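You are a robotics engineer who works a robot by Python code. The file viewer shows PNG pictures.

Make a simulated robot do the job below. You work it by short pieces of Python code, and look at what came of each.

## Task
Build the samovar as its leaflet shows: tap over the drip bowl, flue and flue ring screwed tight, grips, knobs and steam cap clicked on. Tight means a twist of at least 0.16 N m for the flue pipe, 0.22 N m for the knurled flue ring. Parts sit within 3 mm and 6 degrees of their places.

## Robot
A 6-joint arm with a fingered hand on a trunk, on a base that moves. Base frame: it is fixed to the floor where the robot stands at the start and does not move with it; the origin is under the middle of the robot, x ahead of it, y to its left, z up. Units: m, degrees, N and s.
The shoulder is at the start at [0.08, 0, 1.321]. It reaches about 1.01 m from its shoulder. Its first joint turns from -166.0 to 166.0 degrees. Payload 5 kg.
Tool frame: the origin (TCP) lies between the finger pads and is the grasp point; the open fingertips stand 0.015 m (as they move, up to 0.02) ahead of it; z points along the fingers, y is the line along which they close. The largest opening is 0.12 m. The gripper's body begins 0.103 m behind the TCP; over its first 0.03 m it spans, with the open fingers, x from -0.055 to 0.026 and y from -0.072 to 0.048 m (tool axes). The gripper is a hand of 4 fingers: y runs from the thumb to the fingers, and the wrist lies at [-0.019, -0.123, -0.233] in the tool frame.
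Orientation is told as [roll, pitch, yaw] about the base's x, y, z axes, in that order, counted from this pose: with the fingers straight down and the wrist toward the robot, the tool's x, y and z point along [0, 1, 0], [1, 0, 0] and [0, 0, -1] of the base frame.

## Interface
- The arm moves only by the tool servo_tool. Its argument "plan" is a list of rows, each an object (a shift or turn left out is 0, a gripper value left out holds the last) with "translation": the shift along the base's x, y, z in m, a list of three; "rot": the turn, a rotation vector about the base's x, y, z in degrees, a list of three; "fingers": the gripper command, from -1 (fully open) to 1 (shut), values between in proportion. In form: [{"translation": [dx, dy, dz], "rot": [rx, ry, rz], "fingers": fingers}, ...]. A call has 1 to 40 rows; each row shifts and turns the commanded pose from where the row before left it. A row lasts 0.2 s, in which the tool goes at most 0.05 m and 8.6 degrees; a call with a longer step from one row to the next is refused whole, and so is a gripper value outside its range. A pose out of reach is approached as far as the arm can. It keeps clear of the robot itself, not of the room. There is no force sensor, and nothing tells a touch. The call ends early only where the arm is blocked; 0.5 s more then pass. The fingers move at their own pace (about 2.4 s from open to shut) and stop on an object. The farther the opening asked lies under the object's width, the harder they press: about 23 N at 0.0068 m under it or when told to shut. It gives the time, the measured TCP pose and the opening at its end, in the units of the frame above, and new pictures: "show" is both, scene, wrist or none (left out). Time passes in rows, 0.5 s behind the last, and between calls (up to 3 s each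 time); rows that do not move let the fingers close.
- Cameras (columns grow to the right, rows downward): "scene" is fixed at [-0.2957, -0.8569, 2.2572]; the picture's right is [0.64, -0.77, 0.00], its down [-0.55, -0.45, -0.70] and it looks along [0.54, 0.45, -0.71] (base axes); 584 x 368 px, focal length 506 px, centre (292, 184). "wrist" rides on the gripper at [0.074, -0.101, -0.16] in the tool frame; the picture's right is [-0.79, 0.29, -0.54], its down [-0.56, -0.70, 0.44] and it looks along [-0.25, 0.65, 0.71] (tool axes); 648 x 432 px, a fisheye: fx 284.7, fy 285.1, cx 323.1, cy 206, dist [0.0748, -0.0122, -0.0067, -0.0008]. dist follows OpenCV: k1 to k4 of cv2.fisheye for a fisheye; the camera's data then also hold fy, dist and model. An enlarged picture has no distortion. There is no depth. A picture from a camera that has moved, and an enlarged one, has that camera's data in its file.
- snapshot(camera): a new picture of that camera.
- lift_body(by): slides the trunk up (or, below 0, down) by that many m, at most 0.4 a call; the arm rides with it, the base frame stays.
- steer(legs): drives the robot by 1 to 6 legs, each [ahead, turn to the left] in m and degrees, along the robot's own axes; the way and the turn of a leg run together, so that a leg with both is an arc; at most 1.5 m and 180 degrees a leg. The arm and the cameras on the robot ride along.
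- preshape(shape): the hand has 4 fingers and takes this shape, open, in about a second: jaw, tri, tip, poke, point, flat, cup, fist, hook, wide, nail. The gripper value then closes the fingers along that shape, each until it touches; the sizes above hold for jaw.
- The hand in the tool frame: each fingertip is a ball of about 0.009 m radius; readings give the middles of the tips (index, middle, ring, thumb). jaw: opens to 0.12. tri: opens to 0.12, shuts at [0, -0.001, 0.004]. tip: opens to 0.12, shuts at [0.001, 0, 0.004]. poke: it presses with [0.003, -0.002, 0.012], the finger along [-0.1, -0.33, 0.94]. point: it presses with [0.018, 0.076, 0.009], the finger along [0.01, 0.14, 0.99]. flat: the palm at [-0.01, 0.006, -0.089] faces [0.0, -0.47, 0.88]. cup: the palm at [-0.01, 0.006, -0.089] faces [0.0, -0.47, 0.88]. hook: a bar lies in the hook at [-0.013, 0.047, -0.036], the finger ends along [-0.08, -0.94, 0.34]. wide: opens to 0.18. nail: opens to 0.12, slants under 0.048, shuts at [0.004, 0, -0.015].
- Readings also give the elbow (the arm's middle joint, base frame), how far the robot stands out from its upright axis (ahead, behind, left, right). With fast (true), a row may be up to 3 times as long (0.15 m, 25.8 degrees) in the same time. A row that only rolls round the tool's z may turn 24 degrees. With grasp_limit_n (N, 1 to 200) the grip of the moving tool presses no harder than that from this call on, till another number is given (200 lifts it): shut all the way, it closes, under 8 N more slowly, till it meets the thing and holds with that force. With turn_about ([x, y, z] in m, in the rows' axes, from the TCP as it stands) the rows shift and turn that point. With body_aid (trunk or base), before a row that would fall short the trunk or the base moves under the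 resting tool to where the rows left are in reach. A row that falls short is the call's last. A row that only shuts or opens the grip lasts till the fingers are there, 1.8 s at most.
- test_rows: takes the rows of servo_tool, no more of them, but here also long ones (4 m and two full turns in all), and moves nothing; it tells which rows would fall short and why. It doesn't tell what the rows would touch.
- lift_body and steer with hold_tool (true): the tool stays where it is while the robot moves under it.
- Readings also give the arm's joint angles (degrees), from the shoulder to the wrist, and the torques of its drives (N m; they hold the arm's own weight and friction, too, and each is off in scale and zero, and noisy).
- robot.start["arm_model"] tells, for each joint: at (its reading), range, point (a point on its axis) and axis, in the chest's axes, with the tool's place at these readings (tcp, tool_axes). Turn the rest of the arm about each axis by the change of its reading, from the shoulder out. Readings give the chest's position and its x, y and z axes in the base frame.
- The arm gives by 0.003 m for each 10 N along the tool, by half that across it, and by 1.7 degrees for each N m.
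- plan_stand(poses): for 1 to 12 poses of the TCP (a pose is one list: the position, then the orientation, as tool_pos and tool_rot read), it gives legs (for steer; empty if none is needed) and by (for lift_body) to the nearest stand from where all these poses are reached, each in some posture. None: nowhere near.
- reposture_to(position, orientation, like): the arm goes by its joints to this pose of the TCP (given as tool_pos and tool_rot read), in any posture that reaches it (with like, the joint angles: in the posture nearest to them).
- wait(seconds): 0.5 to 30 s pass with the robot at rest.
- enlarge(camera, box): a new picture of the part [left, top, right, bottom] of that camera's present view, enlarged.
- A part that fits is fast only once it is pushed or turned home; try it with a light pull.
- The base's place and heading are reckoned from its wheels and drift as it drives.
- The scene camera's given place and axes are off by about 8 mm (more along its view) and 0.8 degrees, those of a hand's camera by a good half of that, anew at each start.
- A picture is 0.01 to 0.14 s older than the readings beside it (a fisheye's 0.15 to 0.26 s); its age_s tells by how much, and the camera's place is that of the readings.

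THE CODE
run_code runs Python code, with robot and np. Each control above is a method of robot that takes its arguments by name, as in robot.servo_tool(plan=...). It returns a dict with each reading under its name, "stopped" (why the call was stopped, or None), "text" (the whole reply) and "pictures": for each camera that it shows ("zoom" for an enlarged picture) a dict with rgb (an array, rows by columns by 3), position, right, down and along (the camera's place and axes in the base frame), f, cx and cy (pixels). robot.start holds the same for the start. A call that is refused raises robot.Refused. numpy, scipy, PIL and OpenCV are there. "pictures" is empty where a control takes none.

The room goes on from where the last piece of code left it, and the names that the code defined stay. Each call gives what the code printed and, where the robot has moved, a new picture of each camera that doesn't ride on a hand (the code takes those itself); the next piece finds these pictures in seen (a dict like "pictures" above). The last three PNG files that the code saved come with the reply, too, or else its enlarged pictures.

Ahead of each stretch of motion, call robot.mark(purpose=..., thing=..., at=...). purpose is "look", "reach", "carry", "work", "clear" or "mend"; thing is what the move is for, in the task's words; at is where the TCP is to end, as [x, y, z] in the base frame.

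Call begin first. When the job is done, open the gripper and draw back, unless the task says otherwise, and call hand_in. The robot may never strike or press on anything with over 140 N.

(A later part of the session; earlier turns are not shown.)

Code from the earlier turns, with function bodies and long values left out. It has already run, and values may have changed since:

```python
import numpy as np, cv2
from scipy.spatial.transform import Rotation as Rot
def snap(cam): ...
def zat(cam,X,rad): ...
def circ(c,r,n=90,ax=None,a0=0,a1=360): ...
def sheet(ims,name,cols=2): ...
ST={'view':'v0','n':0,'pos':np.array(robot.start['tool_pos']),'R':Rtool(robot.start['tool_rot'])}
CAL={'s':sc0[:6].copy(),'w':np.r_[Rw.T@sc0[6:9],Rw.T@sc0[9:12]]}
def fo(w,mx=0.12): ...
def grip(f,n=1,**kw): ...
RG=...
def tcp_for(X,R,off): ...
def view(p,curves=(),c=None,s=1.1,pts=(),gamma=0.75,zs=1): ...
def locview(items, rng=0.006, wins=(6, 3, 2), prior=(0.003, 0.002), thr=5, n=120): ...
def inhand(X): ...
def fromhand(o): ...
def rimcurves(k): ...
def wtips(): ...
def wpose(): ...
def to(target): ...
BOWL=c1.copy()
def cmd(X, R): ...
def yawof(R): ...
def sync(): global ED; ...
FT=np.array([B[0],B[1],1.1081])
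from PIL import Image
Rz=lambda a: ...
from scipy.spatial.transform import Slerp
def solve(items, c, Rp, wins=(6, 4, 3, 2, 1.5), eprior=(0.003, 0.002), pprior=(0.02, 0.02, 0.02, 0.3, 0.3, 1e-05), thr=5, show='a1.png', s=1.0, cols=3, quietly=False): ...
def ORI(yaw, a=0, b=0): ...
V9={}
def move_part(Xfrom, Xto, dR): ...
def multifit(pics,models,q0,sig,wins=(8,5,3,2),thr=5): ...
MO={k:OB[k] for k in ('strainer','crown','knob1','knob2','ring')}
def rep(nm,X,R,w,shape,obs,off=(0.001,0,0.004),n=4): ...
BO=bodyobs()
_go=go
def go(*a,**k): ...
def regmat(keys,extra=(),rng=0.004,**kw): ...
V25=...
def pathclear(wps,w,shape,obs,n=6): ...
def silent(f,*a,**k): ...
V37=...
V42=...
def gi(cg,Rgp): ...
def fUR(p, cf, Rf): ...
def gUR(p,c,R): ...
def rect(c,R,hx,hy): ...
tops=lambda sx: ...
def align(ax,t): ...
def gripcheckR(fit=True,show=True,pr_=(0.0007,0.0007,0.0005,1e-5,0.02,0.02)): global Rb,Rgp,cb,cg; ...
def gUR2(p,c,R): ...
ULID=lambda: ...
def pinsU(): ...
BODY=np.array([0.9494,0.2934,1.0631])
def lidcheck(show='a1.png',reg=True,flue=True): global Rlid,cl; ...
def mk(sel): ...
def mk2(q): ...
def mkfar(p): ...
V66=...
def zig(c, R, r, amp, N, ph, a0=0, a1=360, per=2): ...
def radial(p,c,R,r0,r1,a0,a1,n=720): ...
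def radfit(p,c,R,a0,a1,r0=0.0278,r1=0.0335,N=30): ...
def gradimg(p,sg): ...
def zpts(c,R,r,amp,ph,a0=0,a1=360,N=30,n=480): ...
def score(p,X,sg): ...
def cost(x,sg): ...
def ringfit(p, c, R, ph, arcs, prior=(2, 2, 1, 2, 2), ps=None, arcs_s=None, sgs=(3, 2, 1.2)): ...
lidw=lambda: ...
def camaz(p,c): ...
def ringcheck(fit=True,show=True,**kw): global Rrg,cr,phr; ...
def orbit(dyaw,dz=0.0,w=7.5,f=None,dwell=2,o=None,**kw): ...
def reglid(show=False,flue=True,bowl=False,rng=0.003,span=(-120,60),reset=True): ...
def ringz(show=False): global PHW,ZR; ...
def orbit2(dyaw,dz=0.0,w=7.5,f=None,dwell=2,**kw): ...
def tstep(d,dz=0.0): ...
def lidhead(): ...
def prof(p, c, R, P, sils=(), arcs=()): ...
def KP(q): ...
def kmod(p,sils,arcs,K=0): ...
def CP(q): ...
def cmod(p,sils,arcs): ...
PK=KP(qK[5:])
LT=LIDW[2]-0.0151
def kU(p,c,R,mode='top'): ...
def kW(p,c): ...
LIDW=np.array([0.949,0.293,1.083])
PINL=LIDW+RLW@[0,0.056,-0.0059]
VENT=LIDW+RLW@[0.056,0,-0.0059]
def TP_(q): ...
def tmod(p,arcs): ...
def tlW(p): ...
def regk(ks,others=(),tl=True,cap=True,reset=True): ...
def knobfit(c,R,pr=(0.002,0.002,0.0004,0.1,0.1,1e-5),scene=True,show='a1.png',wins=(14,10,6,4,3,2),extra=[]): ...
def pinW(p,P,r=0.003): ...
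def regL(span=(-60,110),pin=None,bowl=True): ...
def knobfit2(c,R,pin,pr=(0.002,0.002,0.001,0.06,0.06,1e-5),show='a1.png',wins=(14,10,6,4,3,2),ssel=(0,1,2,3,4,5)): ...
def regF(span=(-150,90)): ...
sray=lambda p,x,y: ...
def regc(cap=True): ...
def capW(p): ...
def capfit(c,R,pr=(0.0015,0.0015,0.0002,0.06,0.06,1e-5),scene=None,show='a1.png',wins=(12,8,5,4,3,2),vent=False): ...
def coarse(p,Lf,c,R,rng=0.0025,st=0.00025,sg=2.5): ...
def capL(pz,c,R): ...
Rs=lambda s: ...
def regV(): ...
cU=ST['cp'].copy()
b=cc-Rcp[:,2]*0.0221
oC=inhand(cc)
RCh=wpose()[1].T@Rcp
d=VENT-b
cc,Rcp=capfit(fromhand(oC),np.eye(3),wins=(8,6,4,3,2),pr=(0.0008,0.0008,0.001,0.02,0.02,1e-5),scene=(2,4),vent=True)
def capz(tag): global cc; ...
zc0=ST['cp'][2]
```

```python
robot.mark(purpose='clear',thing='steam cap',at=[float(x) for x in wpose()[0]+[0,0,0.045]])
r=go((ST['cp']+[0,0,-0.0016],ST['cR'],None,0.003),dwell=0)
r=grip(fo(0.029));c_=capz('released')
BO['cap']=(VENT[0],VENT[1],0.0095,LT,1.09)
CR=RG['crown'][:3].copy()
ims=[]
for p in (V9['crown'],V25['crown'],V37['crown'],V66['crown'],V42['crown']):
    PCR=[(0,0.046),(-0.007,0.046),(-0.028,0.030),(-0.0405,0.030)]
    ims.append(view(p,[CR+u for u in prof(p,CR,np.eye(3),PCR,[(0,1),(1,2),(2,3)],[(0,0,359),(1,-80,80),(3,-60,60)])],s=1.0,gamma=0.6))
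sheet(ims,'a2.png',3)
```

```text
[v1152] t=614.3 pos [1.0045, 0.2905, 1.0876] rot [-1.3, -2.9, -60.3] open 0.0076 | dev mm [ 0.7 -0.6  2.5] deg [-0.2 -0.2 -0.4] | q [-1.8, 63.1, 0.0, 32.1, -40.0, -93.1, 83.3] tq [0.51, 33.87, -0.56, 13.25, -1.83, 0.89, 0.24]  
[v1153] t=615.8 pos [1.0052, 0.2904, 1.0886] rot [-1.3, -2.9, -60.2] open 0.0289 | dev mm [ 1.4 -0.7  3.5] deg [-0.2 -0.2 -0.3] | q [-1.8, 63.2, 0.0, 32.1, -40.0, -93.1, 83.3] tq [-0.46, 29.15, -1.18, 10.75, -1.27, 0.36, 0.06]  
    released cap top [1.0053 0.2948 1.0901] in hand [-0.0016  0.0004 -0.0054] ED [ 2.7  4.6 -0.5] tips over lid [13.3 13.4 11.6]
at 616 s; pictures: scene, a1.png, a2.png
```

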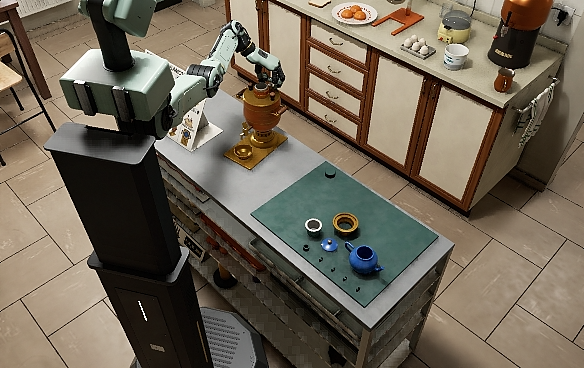

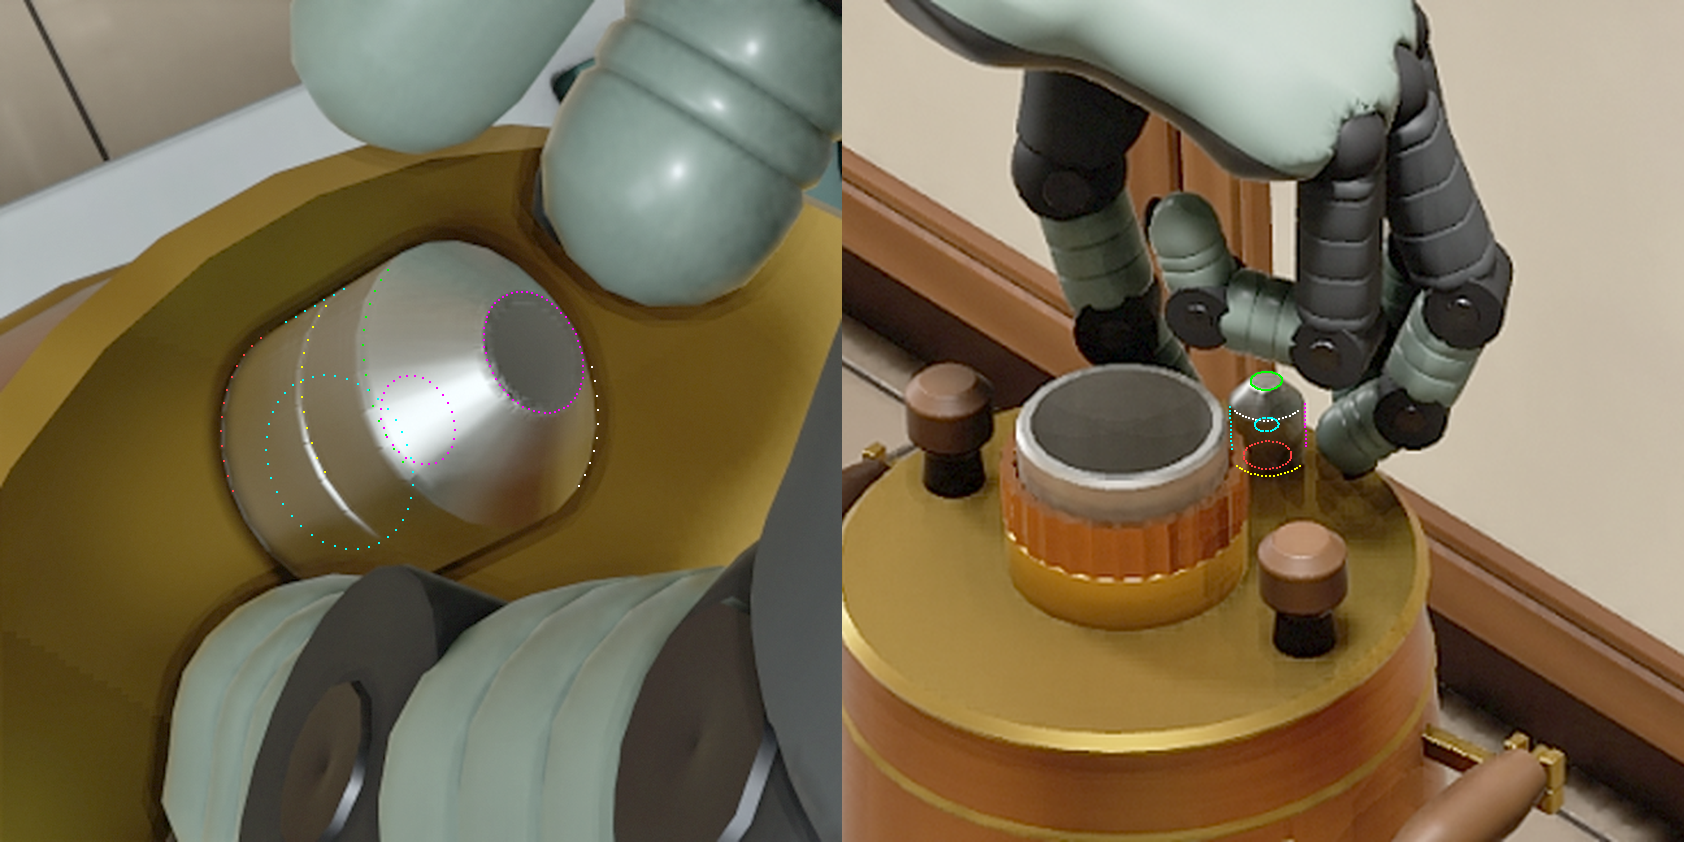

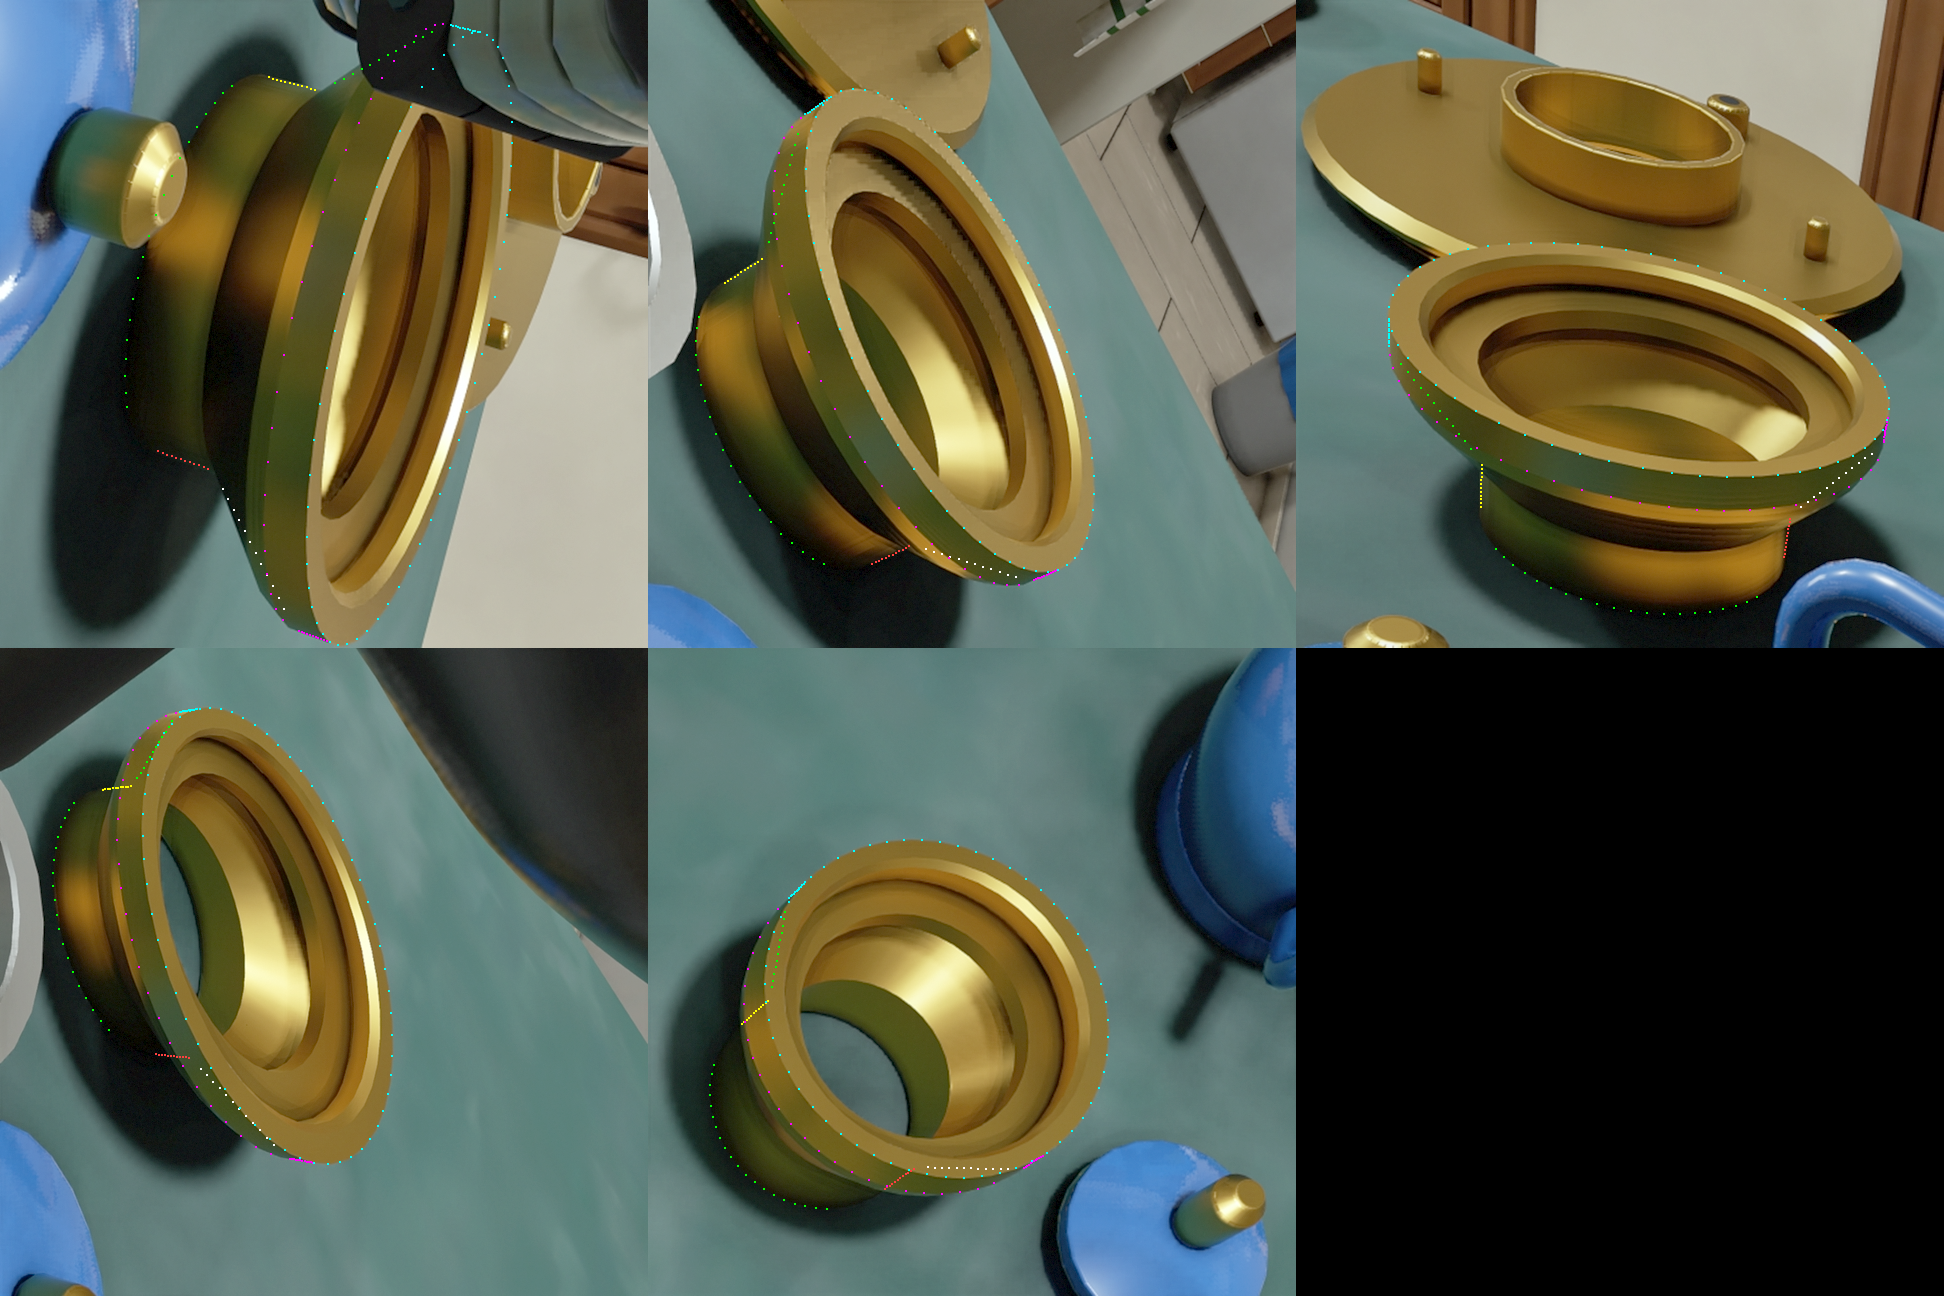

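```python
offW=np.array([0,-0.0015,0.004]);Rw=ORI(-28,1.0,0);ED=np.array([0.0025,0.002,-0.0015]);pgw=tcp_for(CR+[0,0,-0.0045],Rw,offW);ph=cmd(pgw+[0,0,0.03],Rw)
rep('crown',CR+[0,0,-0.0045],Rw,0.104,'tri',{k:v for k,v in MO.items() if k!='crown'},offW,4)
c0=ST['cp'].copy();Rc0=ST['cR'].copy();sl=Slerp([0,1],Rot.from_matrix([Rc0,Rw]));Rs=lambda s:sl(s).as_matrix()
WP=[(c0+[0.0005,0,0.022],Rc0,None,0.014),(c0+[0.002,-0.012,0.05],Rc0,None,0.028),(np.array([0.96,0.17,1.135]),Rs(0.25),fo(0.05)),(np.array([0.80,-0.17,0.99]),Rs(0.8),fo(0.1)),(ph+[0.004,0.012,0.028],Rw,fo(0.104),0.035),(ph,Rw,fo(0.104),0.018)]
ED=np.array([0.0025,0.0045,-0.001]);pathclear(WP[:3],0.04,'tri',{**MO,**BO});ED=np.array([0.0025,0.002,-0.0015])
robot.mark(purpose='reach',thing='crown',at=[float(x) for x in pgw])
r=go(*WP,dwell=3)
CAL[ST['view']]=np.r_[0.002,0.002,-0.003,0,0,0]
it=regmat(['crown','strainer']);sync()
pw=snap('wrist');Image.fromarray(pw['rgb']).resize((1296,864)).save('a2.png')
psb=zat('scene',BODY+[0,0,-0.02],0.13)
sheet([view(p,c,s=1.0,pts=wtips()) for p,c in it]+[view(psb,[],s=1.0)],'a1.png',3)
```

```text
crown [ 0.758 -0.268  0.867] [ 65.  13.   0.  86.   9. -62. -14.] 0.0 [(('thumb', 'strainer'), 17), (('thumb', 'tlid'), 23), (('thumb', 'mat'), 27), (('index', 'mat'), 27)]
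[1.004 0.291 1.107] (('thumb', 'lid'), 7) q6 -96 q4 35 err 0.0
[1.006 0.279 1.135] (('thumb', 'ring'), 13) q6 -99 q4 38 err 0.0
[0.96  0.17  1.135] (('thumb', 'flue'), 15) q6 -105 q4 53 err 0.0
[v1154] t=621.5 pos [0.756, -0.2709, 0.9015] rot [0.0, -1.0, -28.2] open 0.1038 | dev mm [ 0.8 -0.6  3.5] deg [-0.   0.  -0.2] | q [65.4, 13.1, 0.0, 91.4, 8.4, -67.3, -13.2] tq [-0.9, 15.43, -1.46, 12.27, 0.39, 1.51, 0.02]  
view v1154 mm [ 2.4  2.9 -2.7] deg [ 0.04 -0.03  0.01] +- [0.1 0.1 0.1] [85, 86, 91, 104]
ED [ 2.7  2.1 -1.5]
at 622 s; pictures: scene, a2.png, a1.png
```

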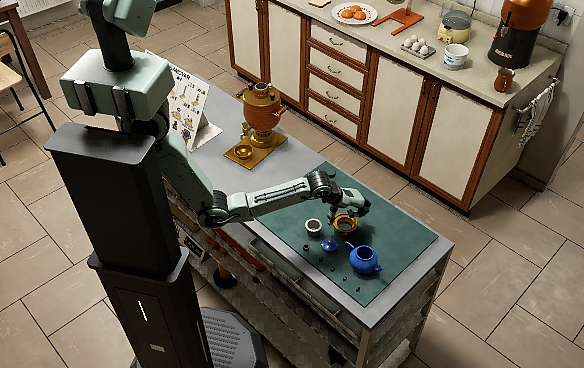

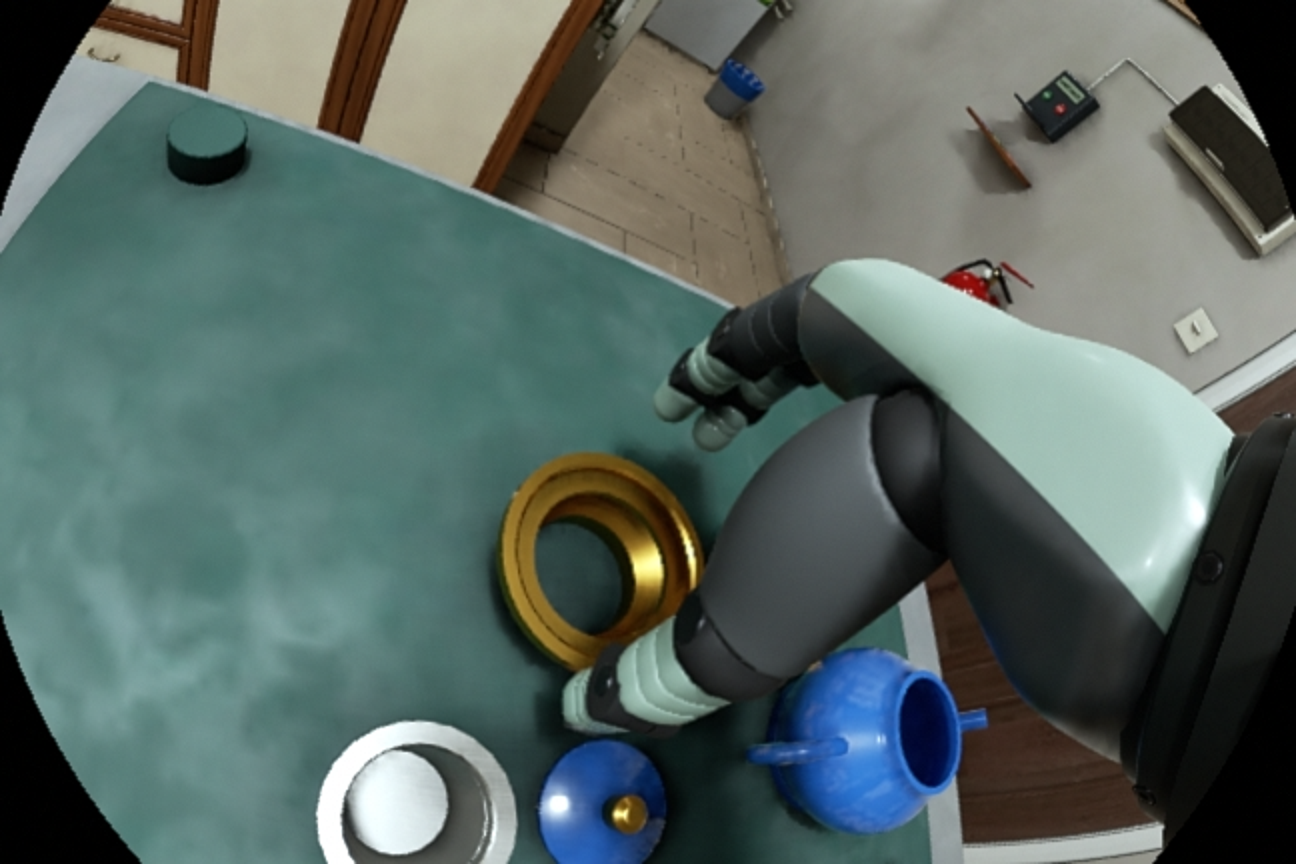

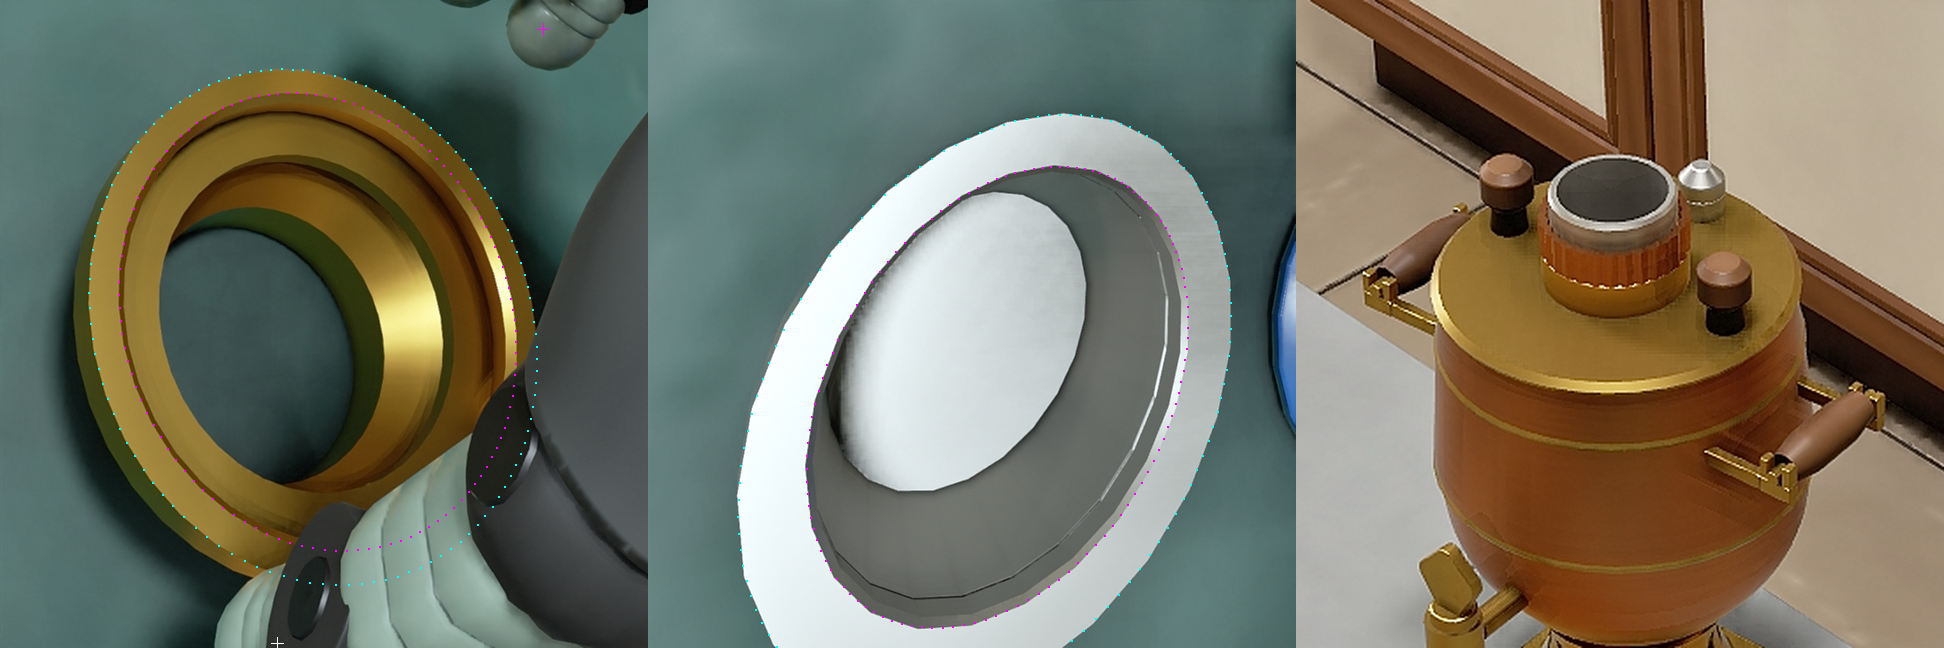

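```python
V54={'crown':it[0][0],'strainer':it[1][0],'teapot':zat('wrist',[0.66,-0.41,0.865],0.095)}
def crm(p,full=False):
    a=camaz(p,CR)
    return lambda q:[circ(CR+[0,0,q[0]],q[1],90,a0=a+(0 if full else 110),a1=a+(359 if full else 250)),circ(CR+[0,0,q[2]],q[3],40,a0=a+120,a1=a+240),circ(CR+[0,0,q[4]],q[3],40,a0=a+130,a1=a+230),circ(CR+[0,0,q[0]],q[5],60,a0=a+120,a1=a+240)]
pics=[V54['crown'],V42['crown'],V66['crown']];mods=[crm(pics[0],True),crm(pics[1]),crm(pics[2])]
qW=multifit(pics,mods,[-0.007,0.030,-0.0285,0.0266,-0.0405,0.039],[0.002]*6,wins=(16,10,6,4,3,2))
sheet([view(p,m(qW),s=1.0) for p,m in zip(pics,mods)],'a3.png',3)
r=go((to(pgw+[0,0,0.012]),Rw,None,0.016),(to(pgw),Rw,None,0.008),dwell=2)
it=regmat(['crown','strainer']);print((wpose()[0]-pgw)*1e3,inhand(CR))
t_=wtips()[[0,1,3]];print('r',np.hypot(*(t_-CR)[:,:2].T),'z',t_[:,2]-CR[2])
```

```text
[-0.007   0.031  -0.0261  0.0268 -0.0398  0.0409] +- [0.01 0.01 0.04 0.03 0.04 0.02] [215, 224, 210]
[v1155] t=623.0 pos [0.7562, -0.2692, 0.8715] rot [0.0, -1.0, -28.2] open 0.1038 | dev mm [1.2 1.2 3.5] deg [ 0.   0.  -0.2] | q [65.4, 12.7, 0.0, 86.9, 8.7, -62.5, -14.0] tq [-0.19, 15.66, -1.02, 11.32, 0.59, 1.53, 0.09]  
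view v1155 mm [ 2.4  3.2 -1.7] deg [ 0.02 -0.02 -0.03] +- [0.1 0.1 0.1] [74, 72, 82, 83]
[ 0.4259 -0.0495  0.6281] [-0.0002 -0.0018  0.0001]
r [0.0641 0.0637 0.0605] z [-0.0038 -0.0036 -0.0051]
at 623 s; pictures: scene, a3.png
```

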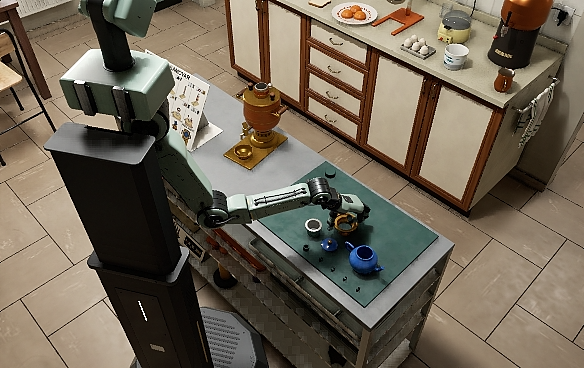

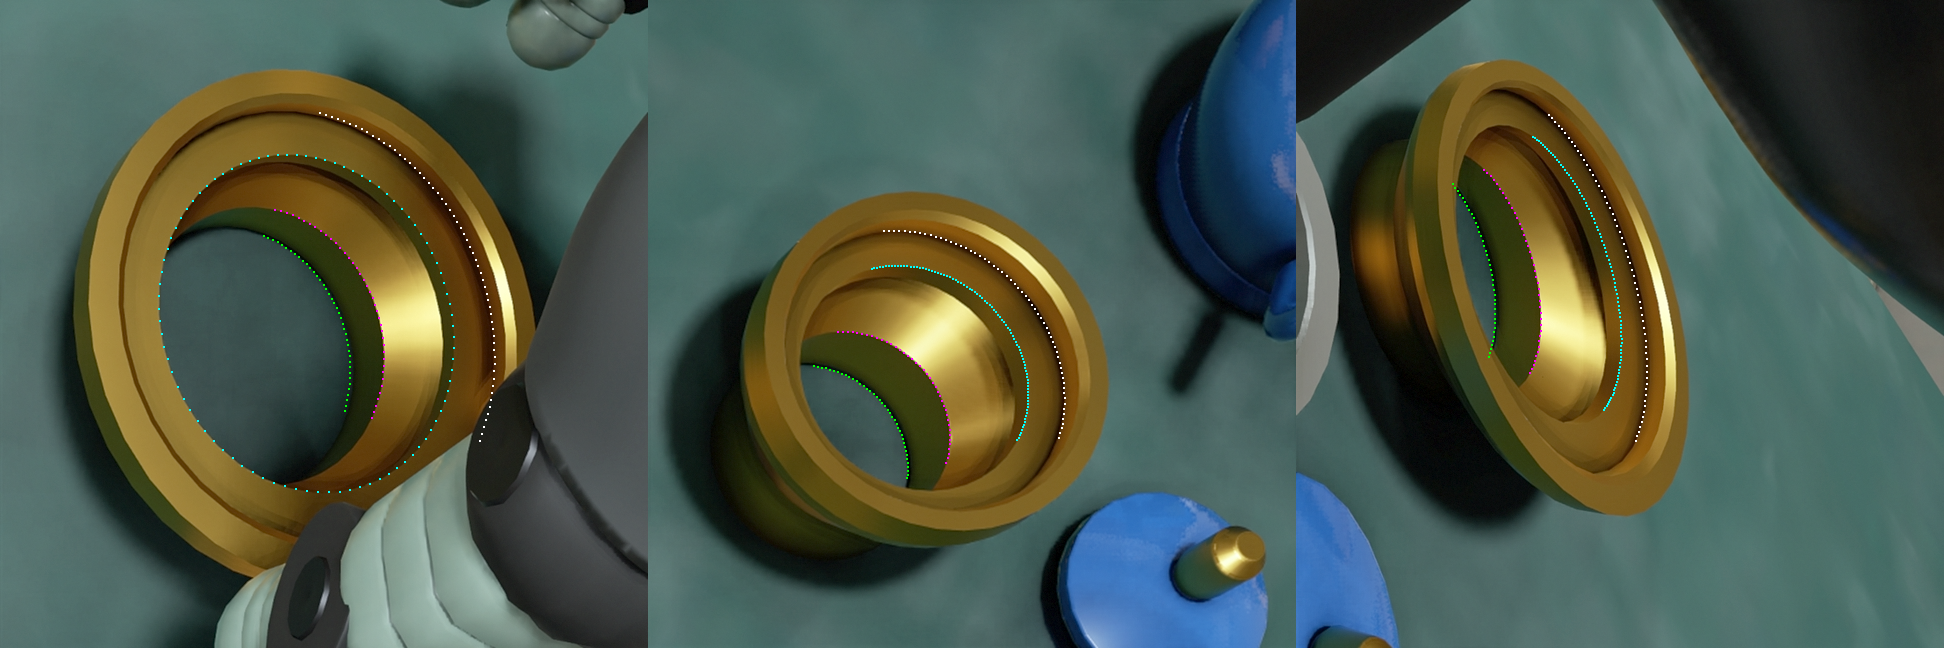

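```python
r=grip(1,grasp_limit_n=7);r=grip(1,grasp_limit_n=12);print(r['fingertips'])
it=silent(regmat,['strainer'])
UC=[circ([0,0,0],0.0461,160),circ([0,0,0],0.0411,140),circ([0,0,-0.007],0.031,120)]
def UCs(p,c,R): return [UC[0],UC[1]]+prof(p,c,R,[(-0.028,0.030),(-0.0405,0.030)],[(0,1)],[(1,-60,60)])
pz=zat('wrist',CR+[0,0,-0.01],0.062);pzs=zat('scene',CR+[0,0,-0.015],0.07);pS=zat('wrist',RG['strainer'][:3],0.042);pT=zat('wrist',RG['teapot'][:3],0.042)
cw,Rcw=solve([(pz,UC,[]),(pzs,UC[:2],[]),(pS,[],rimcurves('strainer')),(pT,[],rimcurves('teapot'))],CR,np.eye(3),wins=(10,6,4,3,2),eprior=(0.002,0.001),pprior=(0.002,0.002,0.001,0.02,0.02,1e-5),show='a1.png',s=0.75,cols=4)
oW=inhand(cw);RWh=wpose()[1].T@Rcw;print((cw-CR)*1e3,oW)
t_=wtips()[[0,1,3]];print('r',np.hypot(*(t_-cw)[:,:2].T),'z',t_[:,2]-cw[2])
```

```text
[v1156] t=624.3 pos [0.756, -0.2691, 0.8718] rot [0.0, -1.0, -28.2] open 0.0871 | dev mm [1.  1.3 3.8] deg [ 0.   0.  -0.2] | q [65.4, 12.7, 0.0, 86.9, 8.7, -62.5, -14.0] tq [-0.55, 16.62, -0.89, 11.94, 0.67, 1.49, -0.11]  
[v1157] t=625.0 pos [0.7561, -0.2693, 0.8715] rot [0.0, -1.0, -28.2] open 0.0847 | dev mm [1.1 1.1 3.5] deg [ 0.   0.  -0.2] | q [65.4, 12.7, 0.0, 86.9, 8.7, -62.5, -14.0] tq [-0.58, 16.76, -1.06, 11.72, 0.62, 1.64, 0.11]  
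[[0.0107, 0.0502, 0.0054], [-0.0108, 0.0513, 0.0051], [-0.0326, -0.0067, -0.0749], [0.0003, -0.0519, 0.0041]]
c [ 0.7576 -0.2684  0.8671] tilt [-0.16 -0.05] hd 0.0 +- [0.  0.  0.1] [0.06 0.07 0.  ] | e [ 2.3  3.  -1.5] [-0.09 -0.05 -0.1 ] [93, 88, 99, 104, 110, 87, 95, 120, 120]
[ 1.1187 -0.7125  0.0902] [-0.     -0.0006  0.0002]
r [0.052  0.0531 0.0512] z [-0.0042 -0.0038 -0.0049]
at 625 s; pictures: scene, a1.png
```

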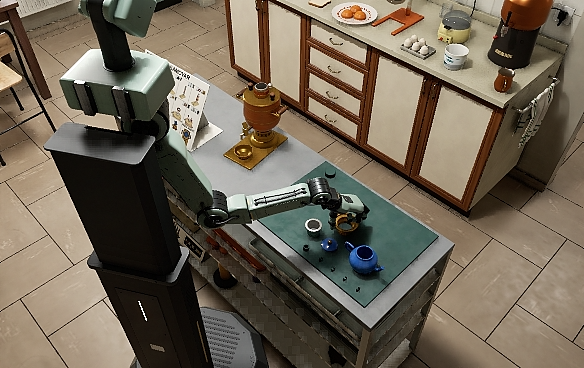

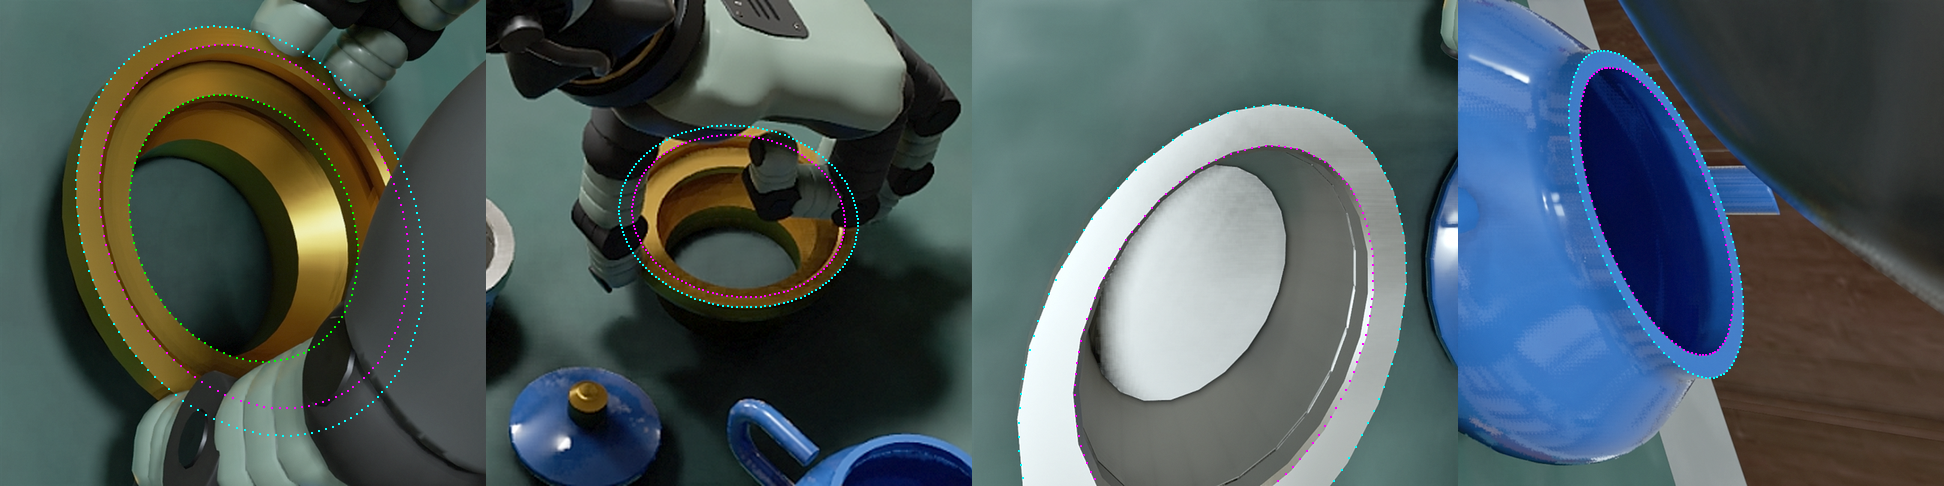

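```python
Rt=Rz(-42-yawof(ST['cR']))@align(Rcw[:,2],np.array([0,0,1.]))@ST['cR'];ED_=np.array([0.0028,0.0045,-0.002])
Xh=np.array([FT[0],FT[1],FT[2]+0.0405+0.009]);ph=Xh-Rt@oW-ED_
c0=ST['cp'].copy();Rc0=ST['cR'].copy();sl=Slerp([0,1],Rot.from_matrix([Rc0,Rt]));Rs=lambda s:sl(s).as_matrix()
WP=[(c0+[0,0,0.012],Rc0,None,0.012),(c0+[0.006,0.01,0.07],Rc0,None,0.03),(np.array([0.82,-0.10,1.07]),Rs(0.35),None),(np.array([0.90,0.12,1.172]),Rs(0.8),None),(ph+[-0.01,-0.03,0.01],Rt,None,0.03),(ph,Rt,None,0.014)]
MO.pop('crown',None);pathclear(WP,0.085,'tri',{**MO,**BO})
robot.mark(purpose='carry',thing='crown',at=[float(FT[0]),float(FT[1]),1.138])
r=go(*WP,dwell=3);print(r['fingertips'])
CAL[ST['view']]=np.r_[0.0013,0.005,-0.0032,0,0,0]
pw=snap('wrist');Image.fromarray(pw['rgb']).resize((1296,864)).save('a2.png')
KL=np.r_[PINL[:2],LT+0.0304]
def crowncheck(show='a1.png',flue=True):
    global cw,Rcw
    CAL[ST['view']]=np.r_[0.0013,0.005,-0.0032,0,0,0]
    pL=zat('wrist',LIDW+[0,0,-0.015],0.09);a=camaz(pL,LIDW)
    fixed=[(pL,[circ(LIDW+[0,0,-0.0151],0.0721,160,a0=a-70,a1=a+70),circ(LIDW+[0,0,-0.0182],0.0751,120,a0=a-70,a1=a+70)])]
    pk=zat('wrist',KL+[0,0,-0.01],0.025);fixed.append((pk,[KL+u for u in prof(pk,KL,np.eye(3),PK,[(1,2)],[(0,0,359),(2,-70,70)])]))
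    fixed.append((zat('wrist',BOWL,0.055),[circ(BOWL,0.037,80,a0=30,a1=260)]))
    silent(locview,fixed,rng=0.003)
    cw=fromhand(oW);Rcw=wpose()[1]@RWh
    pz=zat('wrist',cw+[0,0,-0.01],0.062);pzs=zat('scene',cw+[0,0,-0.025],0.07)
    cw,Rcw=solve([(pz,UC,[]),(pzs,UCs(pzs,cw,Rcw),[])]+[(p,[],c) for p,c in fixed],cw,Rcw,wins=(10,6,4,3,2),eprior=(0.002,0.002),pprior=(0.002,0.002,0.002,0.03,0.03,1e-5),show=show,s=0.75,cols=4,quietly=True)
    b=cw-Rcw[:,2]*0.0405;print('foot-flue',((b-FT)*1e3).round(1),'top z',cw[2].round(4),'tilt',np.degrees(Rcw[:2,2]).round(2),'in hand',inhand(cw),'ED',((wpose()[0]-ST['cp'])*1e3).round(1));return b
b=crowncheck()
```

```text
[ 0.755 -0.27   0.88 ] (('thumb', 'strainer'), 25) q6 -64 q4 87 err 0.0
[ 0.761 -0.26   0.938] (('thumb', 'strainer'), 33) q6 -73 q4 90 err 0.0
[ 0.82 -0.1   1.07] (('thumb', 'strainer'), 83) q6 -96 q4 102 err 0.0
[0.9   0.12  1.172] (('thumb', 'knobR'), 120) q6 -111 q4 104 err 0.0
[0.937 0.258 1.17 ] (('thumb', 'flue'), 52) q6 -111 q4 84 err 0.0
[0.947 0.288 1.16 ] (('thumb', 'flue'), 43) q6 -108 q4 78 err 0.0
[v1158] t=631.0 pos [0.9479, 0.2891, 1.1626] rot [0.2, -0.9, -41.9] open 0.084 | dev mm [1.1 1.1 2.8] deg [ 0.1 -0.1  0.1] | q [-1.9, 47.6, 0.0, 78.3, -36.4, -106.0, 51.8] tq [-0.91, 26.13, -1.51, 11.07, -1.1, 1.21, 0.04]  
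[[0.0107, 0.0502, 0.0054], [-0.0114, 0.0505, 0.0036], [-0.0329, -0.0054, -0.0773], [0.0009, -0.0513, 0.0035]]
foot-flue [-1.7  0.3 10.1] top z 1.1587 tilt [0.45 0.72] in hand [ 0.0006 -0.0005  0.0004] ED [ 1.   4.8 -0.7]
at 631 s; pictures: scene, a2.png, a1.png
```

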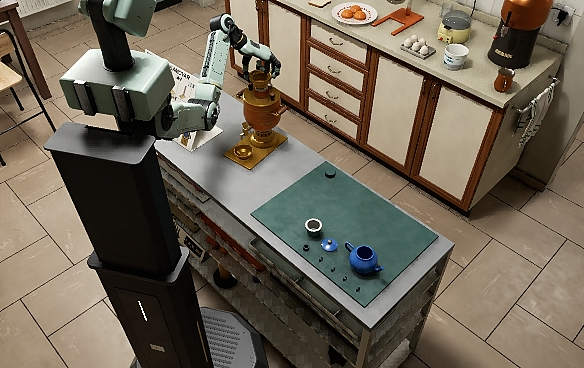

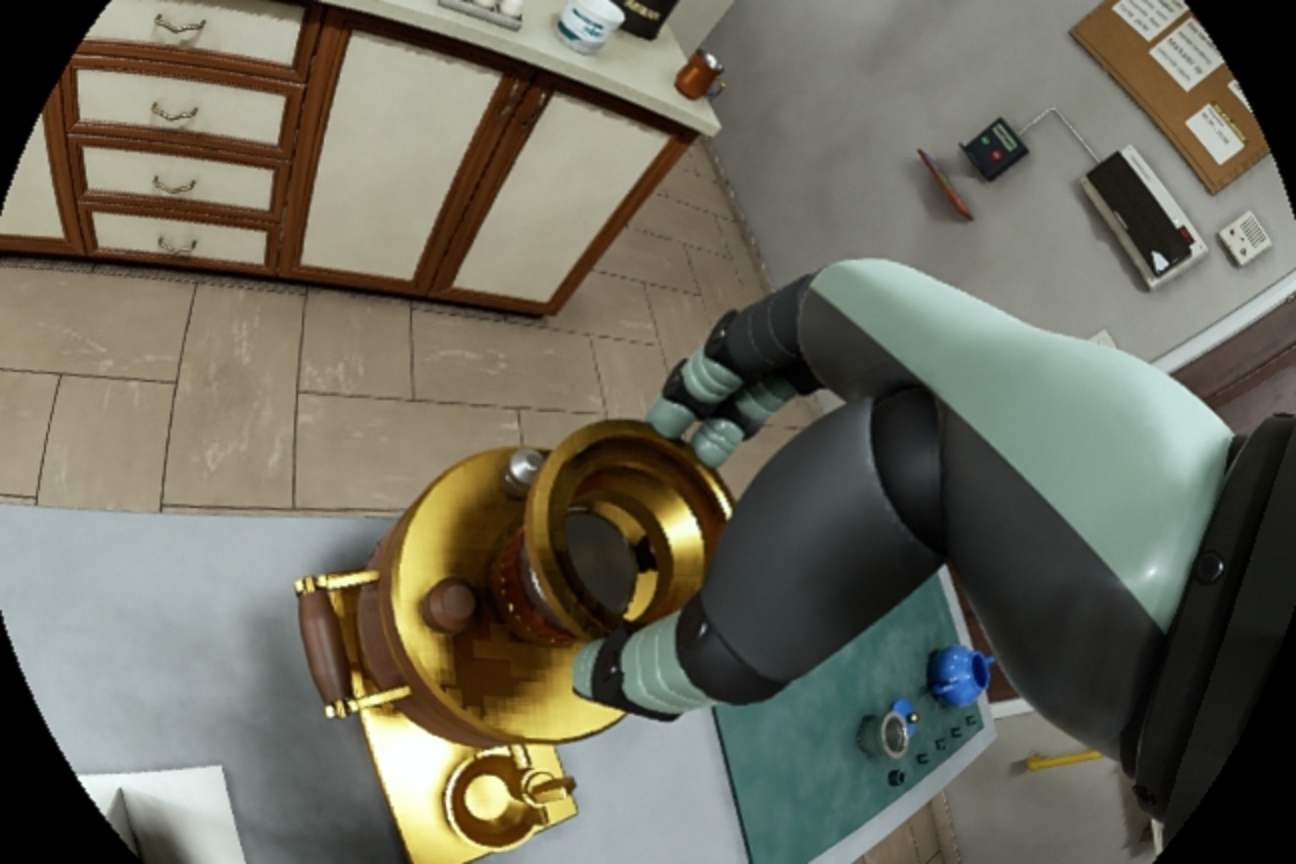

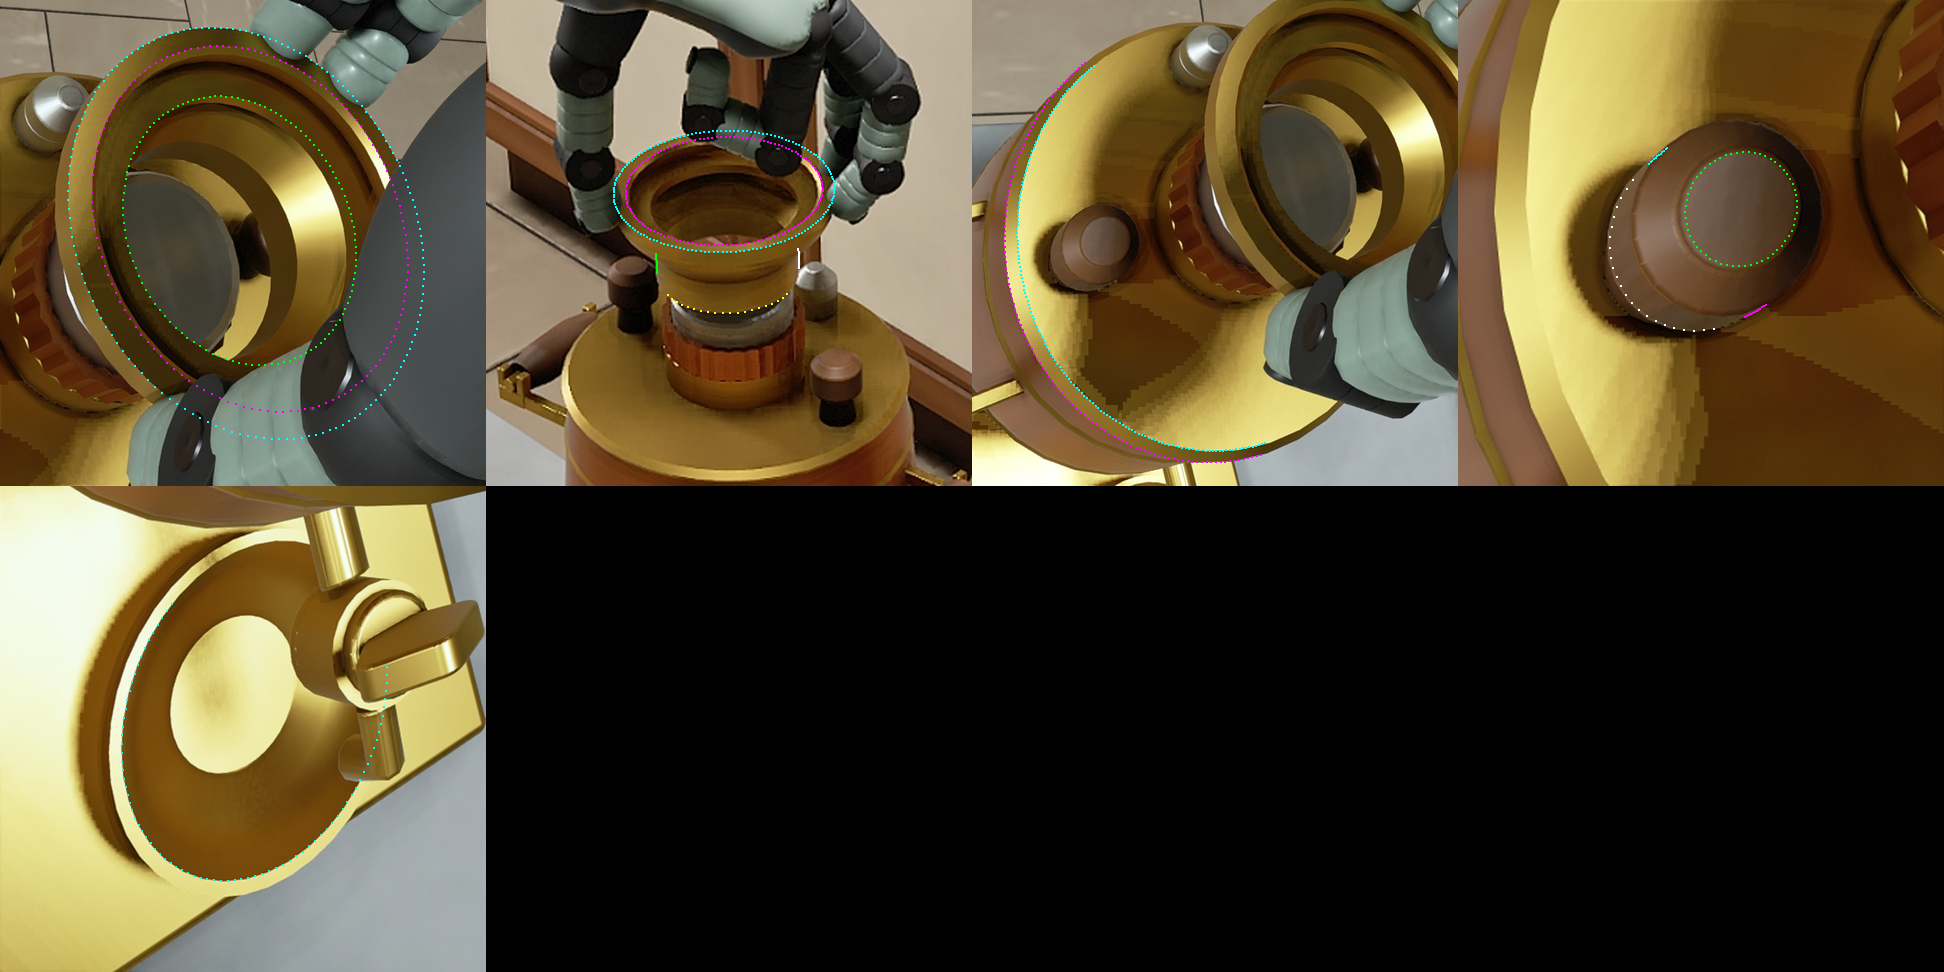

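```python
import inspect
oW=inhand(cw);RWh=wpose()[1].T@Rcw
robot.mark(purpose='carry',thing='crown',at=[0.949,0.293,1.142])
dR=align(Rcw[:,2],np.array([0,0,1.]))
P1,R1=move_part(b,FT+[0,0,0.003],dR)
P2=P1+[0,0,-0.007]
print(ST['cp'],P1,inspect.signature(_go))
r=go((P1,R1,None,0.03),(P2,R1,None,0.015),dwell=2)
b=crowncheck()
```

```text
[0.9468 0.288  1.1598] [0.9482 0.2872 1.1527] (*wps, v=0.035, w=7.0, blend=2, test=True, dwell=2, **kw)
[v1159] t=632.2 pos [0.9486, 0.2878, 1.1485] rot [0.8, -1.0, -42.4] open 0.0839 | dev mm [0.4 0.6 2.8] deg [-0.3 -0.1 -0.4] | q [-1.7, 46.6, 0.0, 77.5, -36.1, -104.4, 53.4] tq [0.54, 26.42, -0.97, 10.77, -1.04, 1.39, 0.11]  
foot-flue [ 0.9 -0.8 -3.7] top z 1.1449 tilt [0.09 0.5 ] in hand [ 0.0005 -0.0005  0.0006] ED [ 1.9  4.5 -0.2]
at 632 s; pictures: scene, a1.png
```

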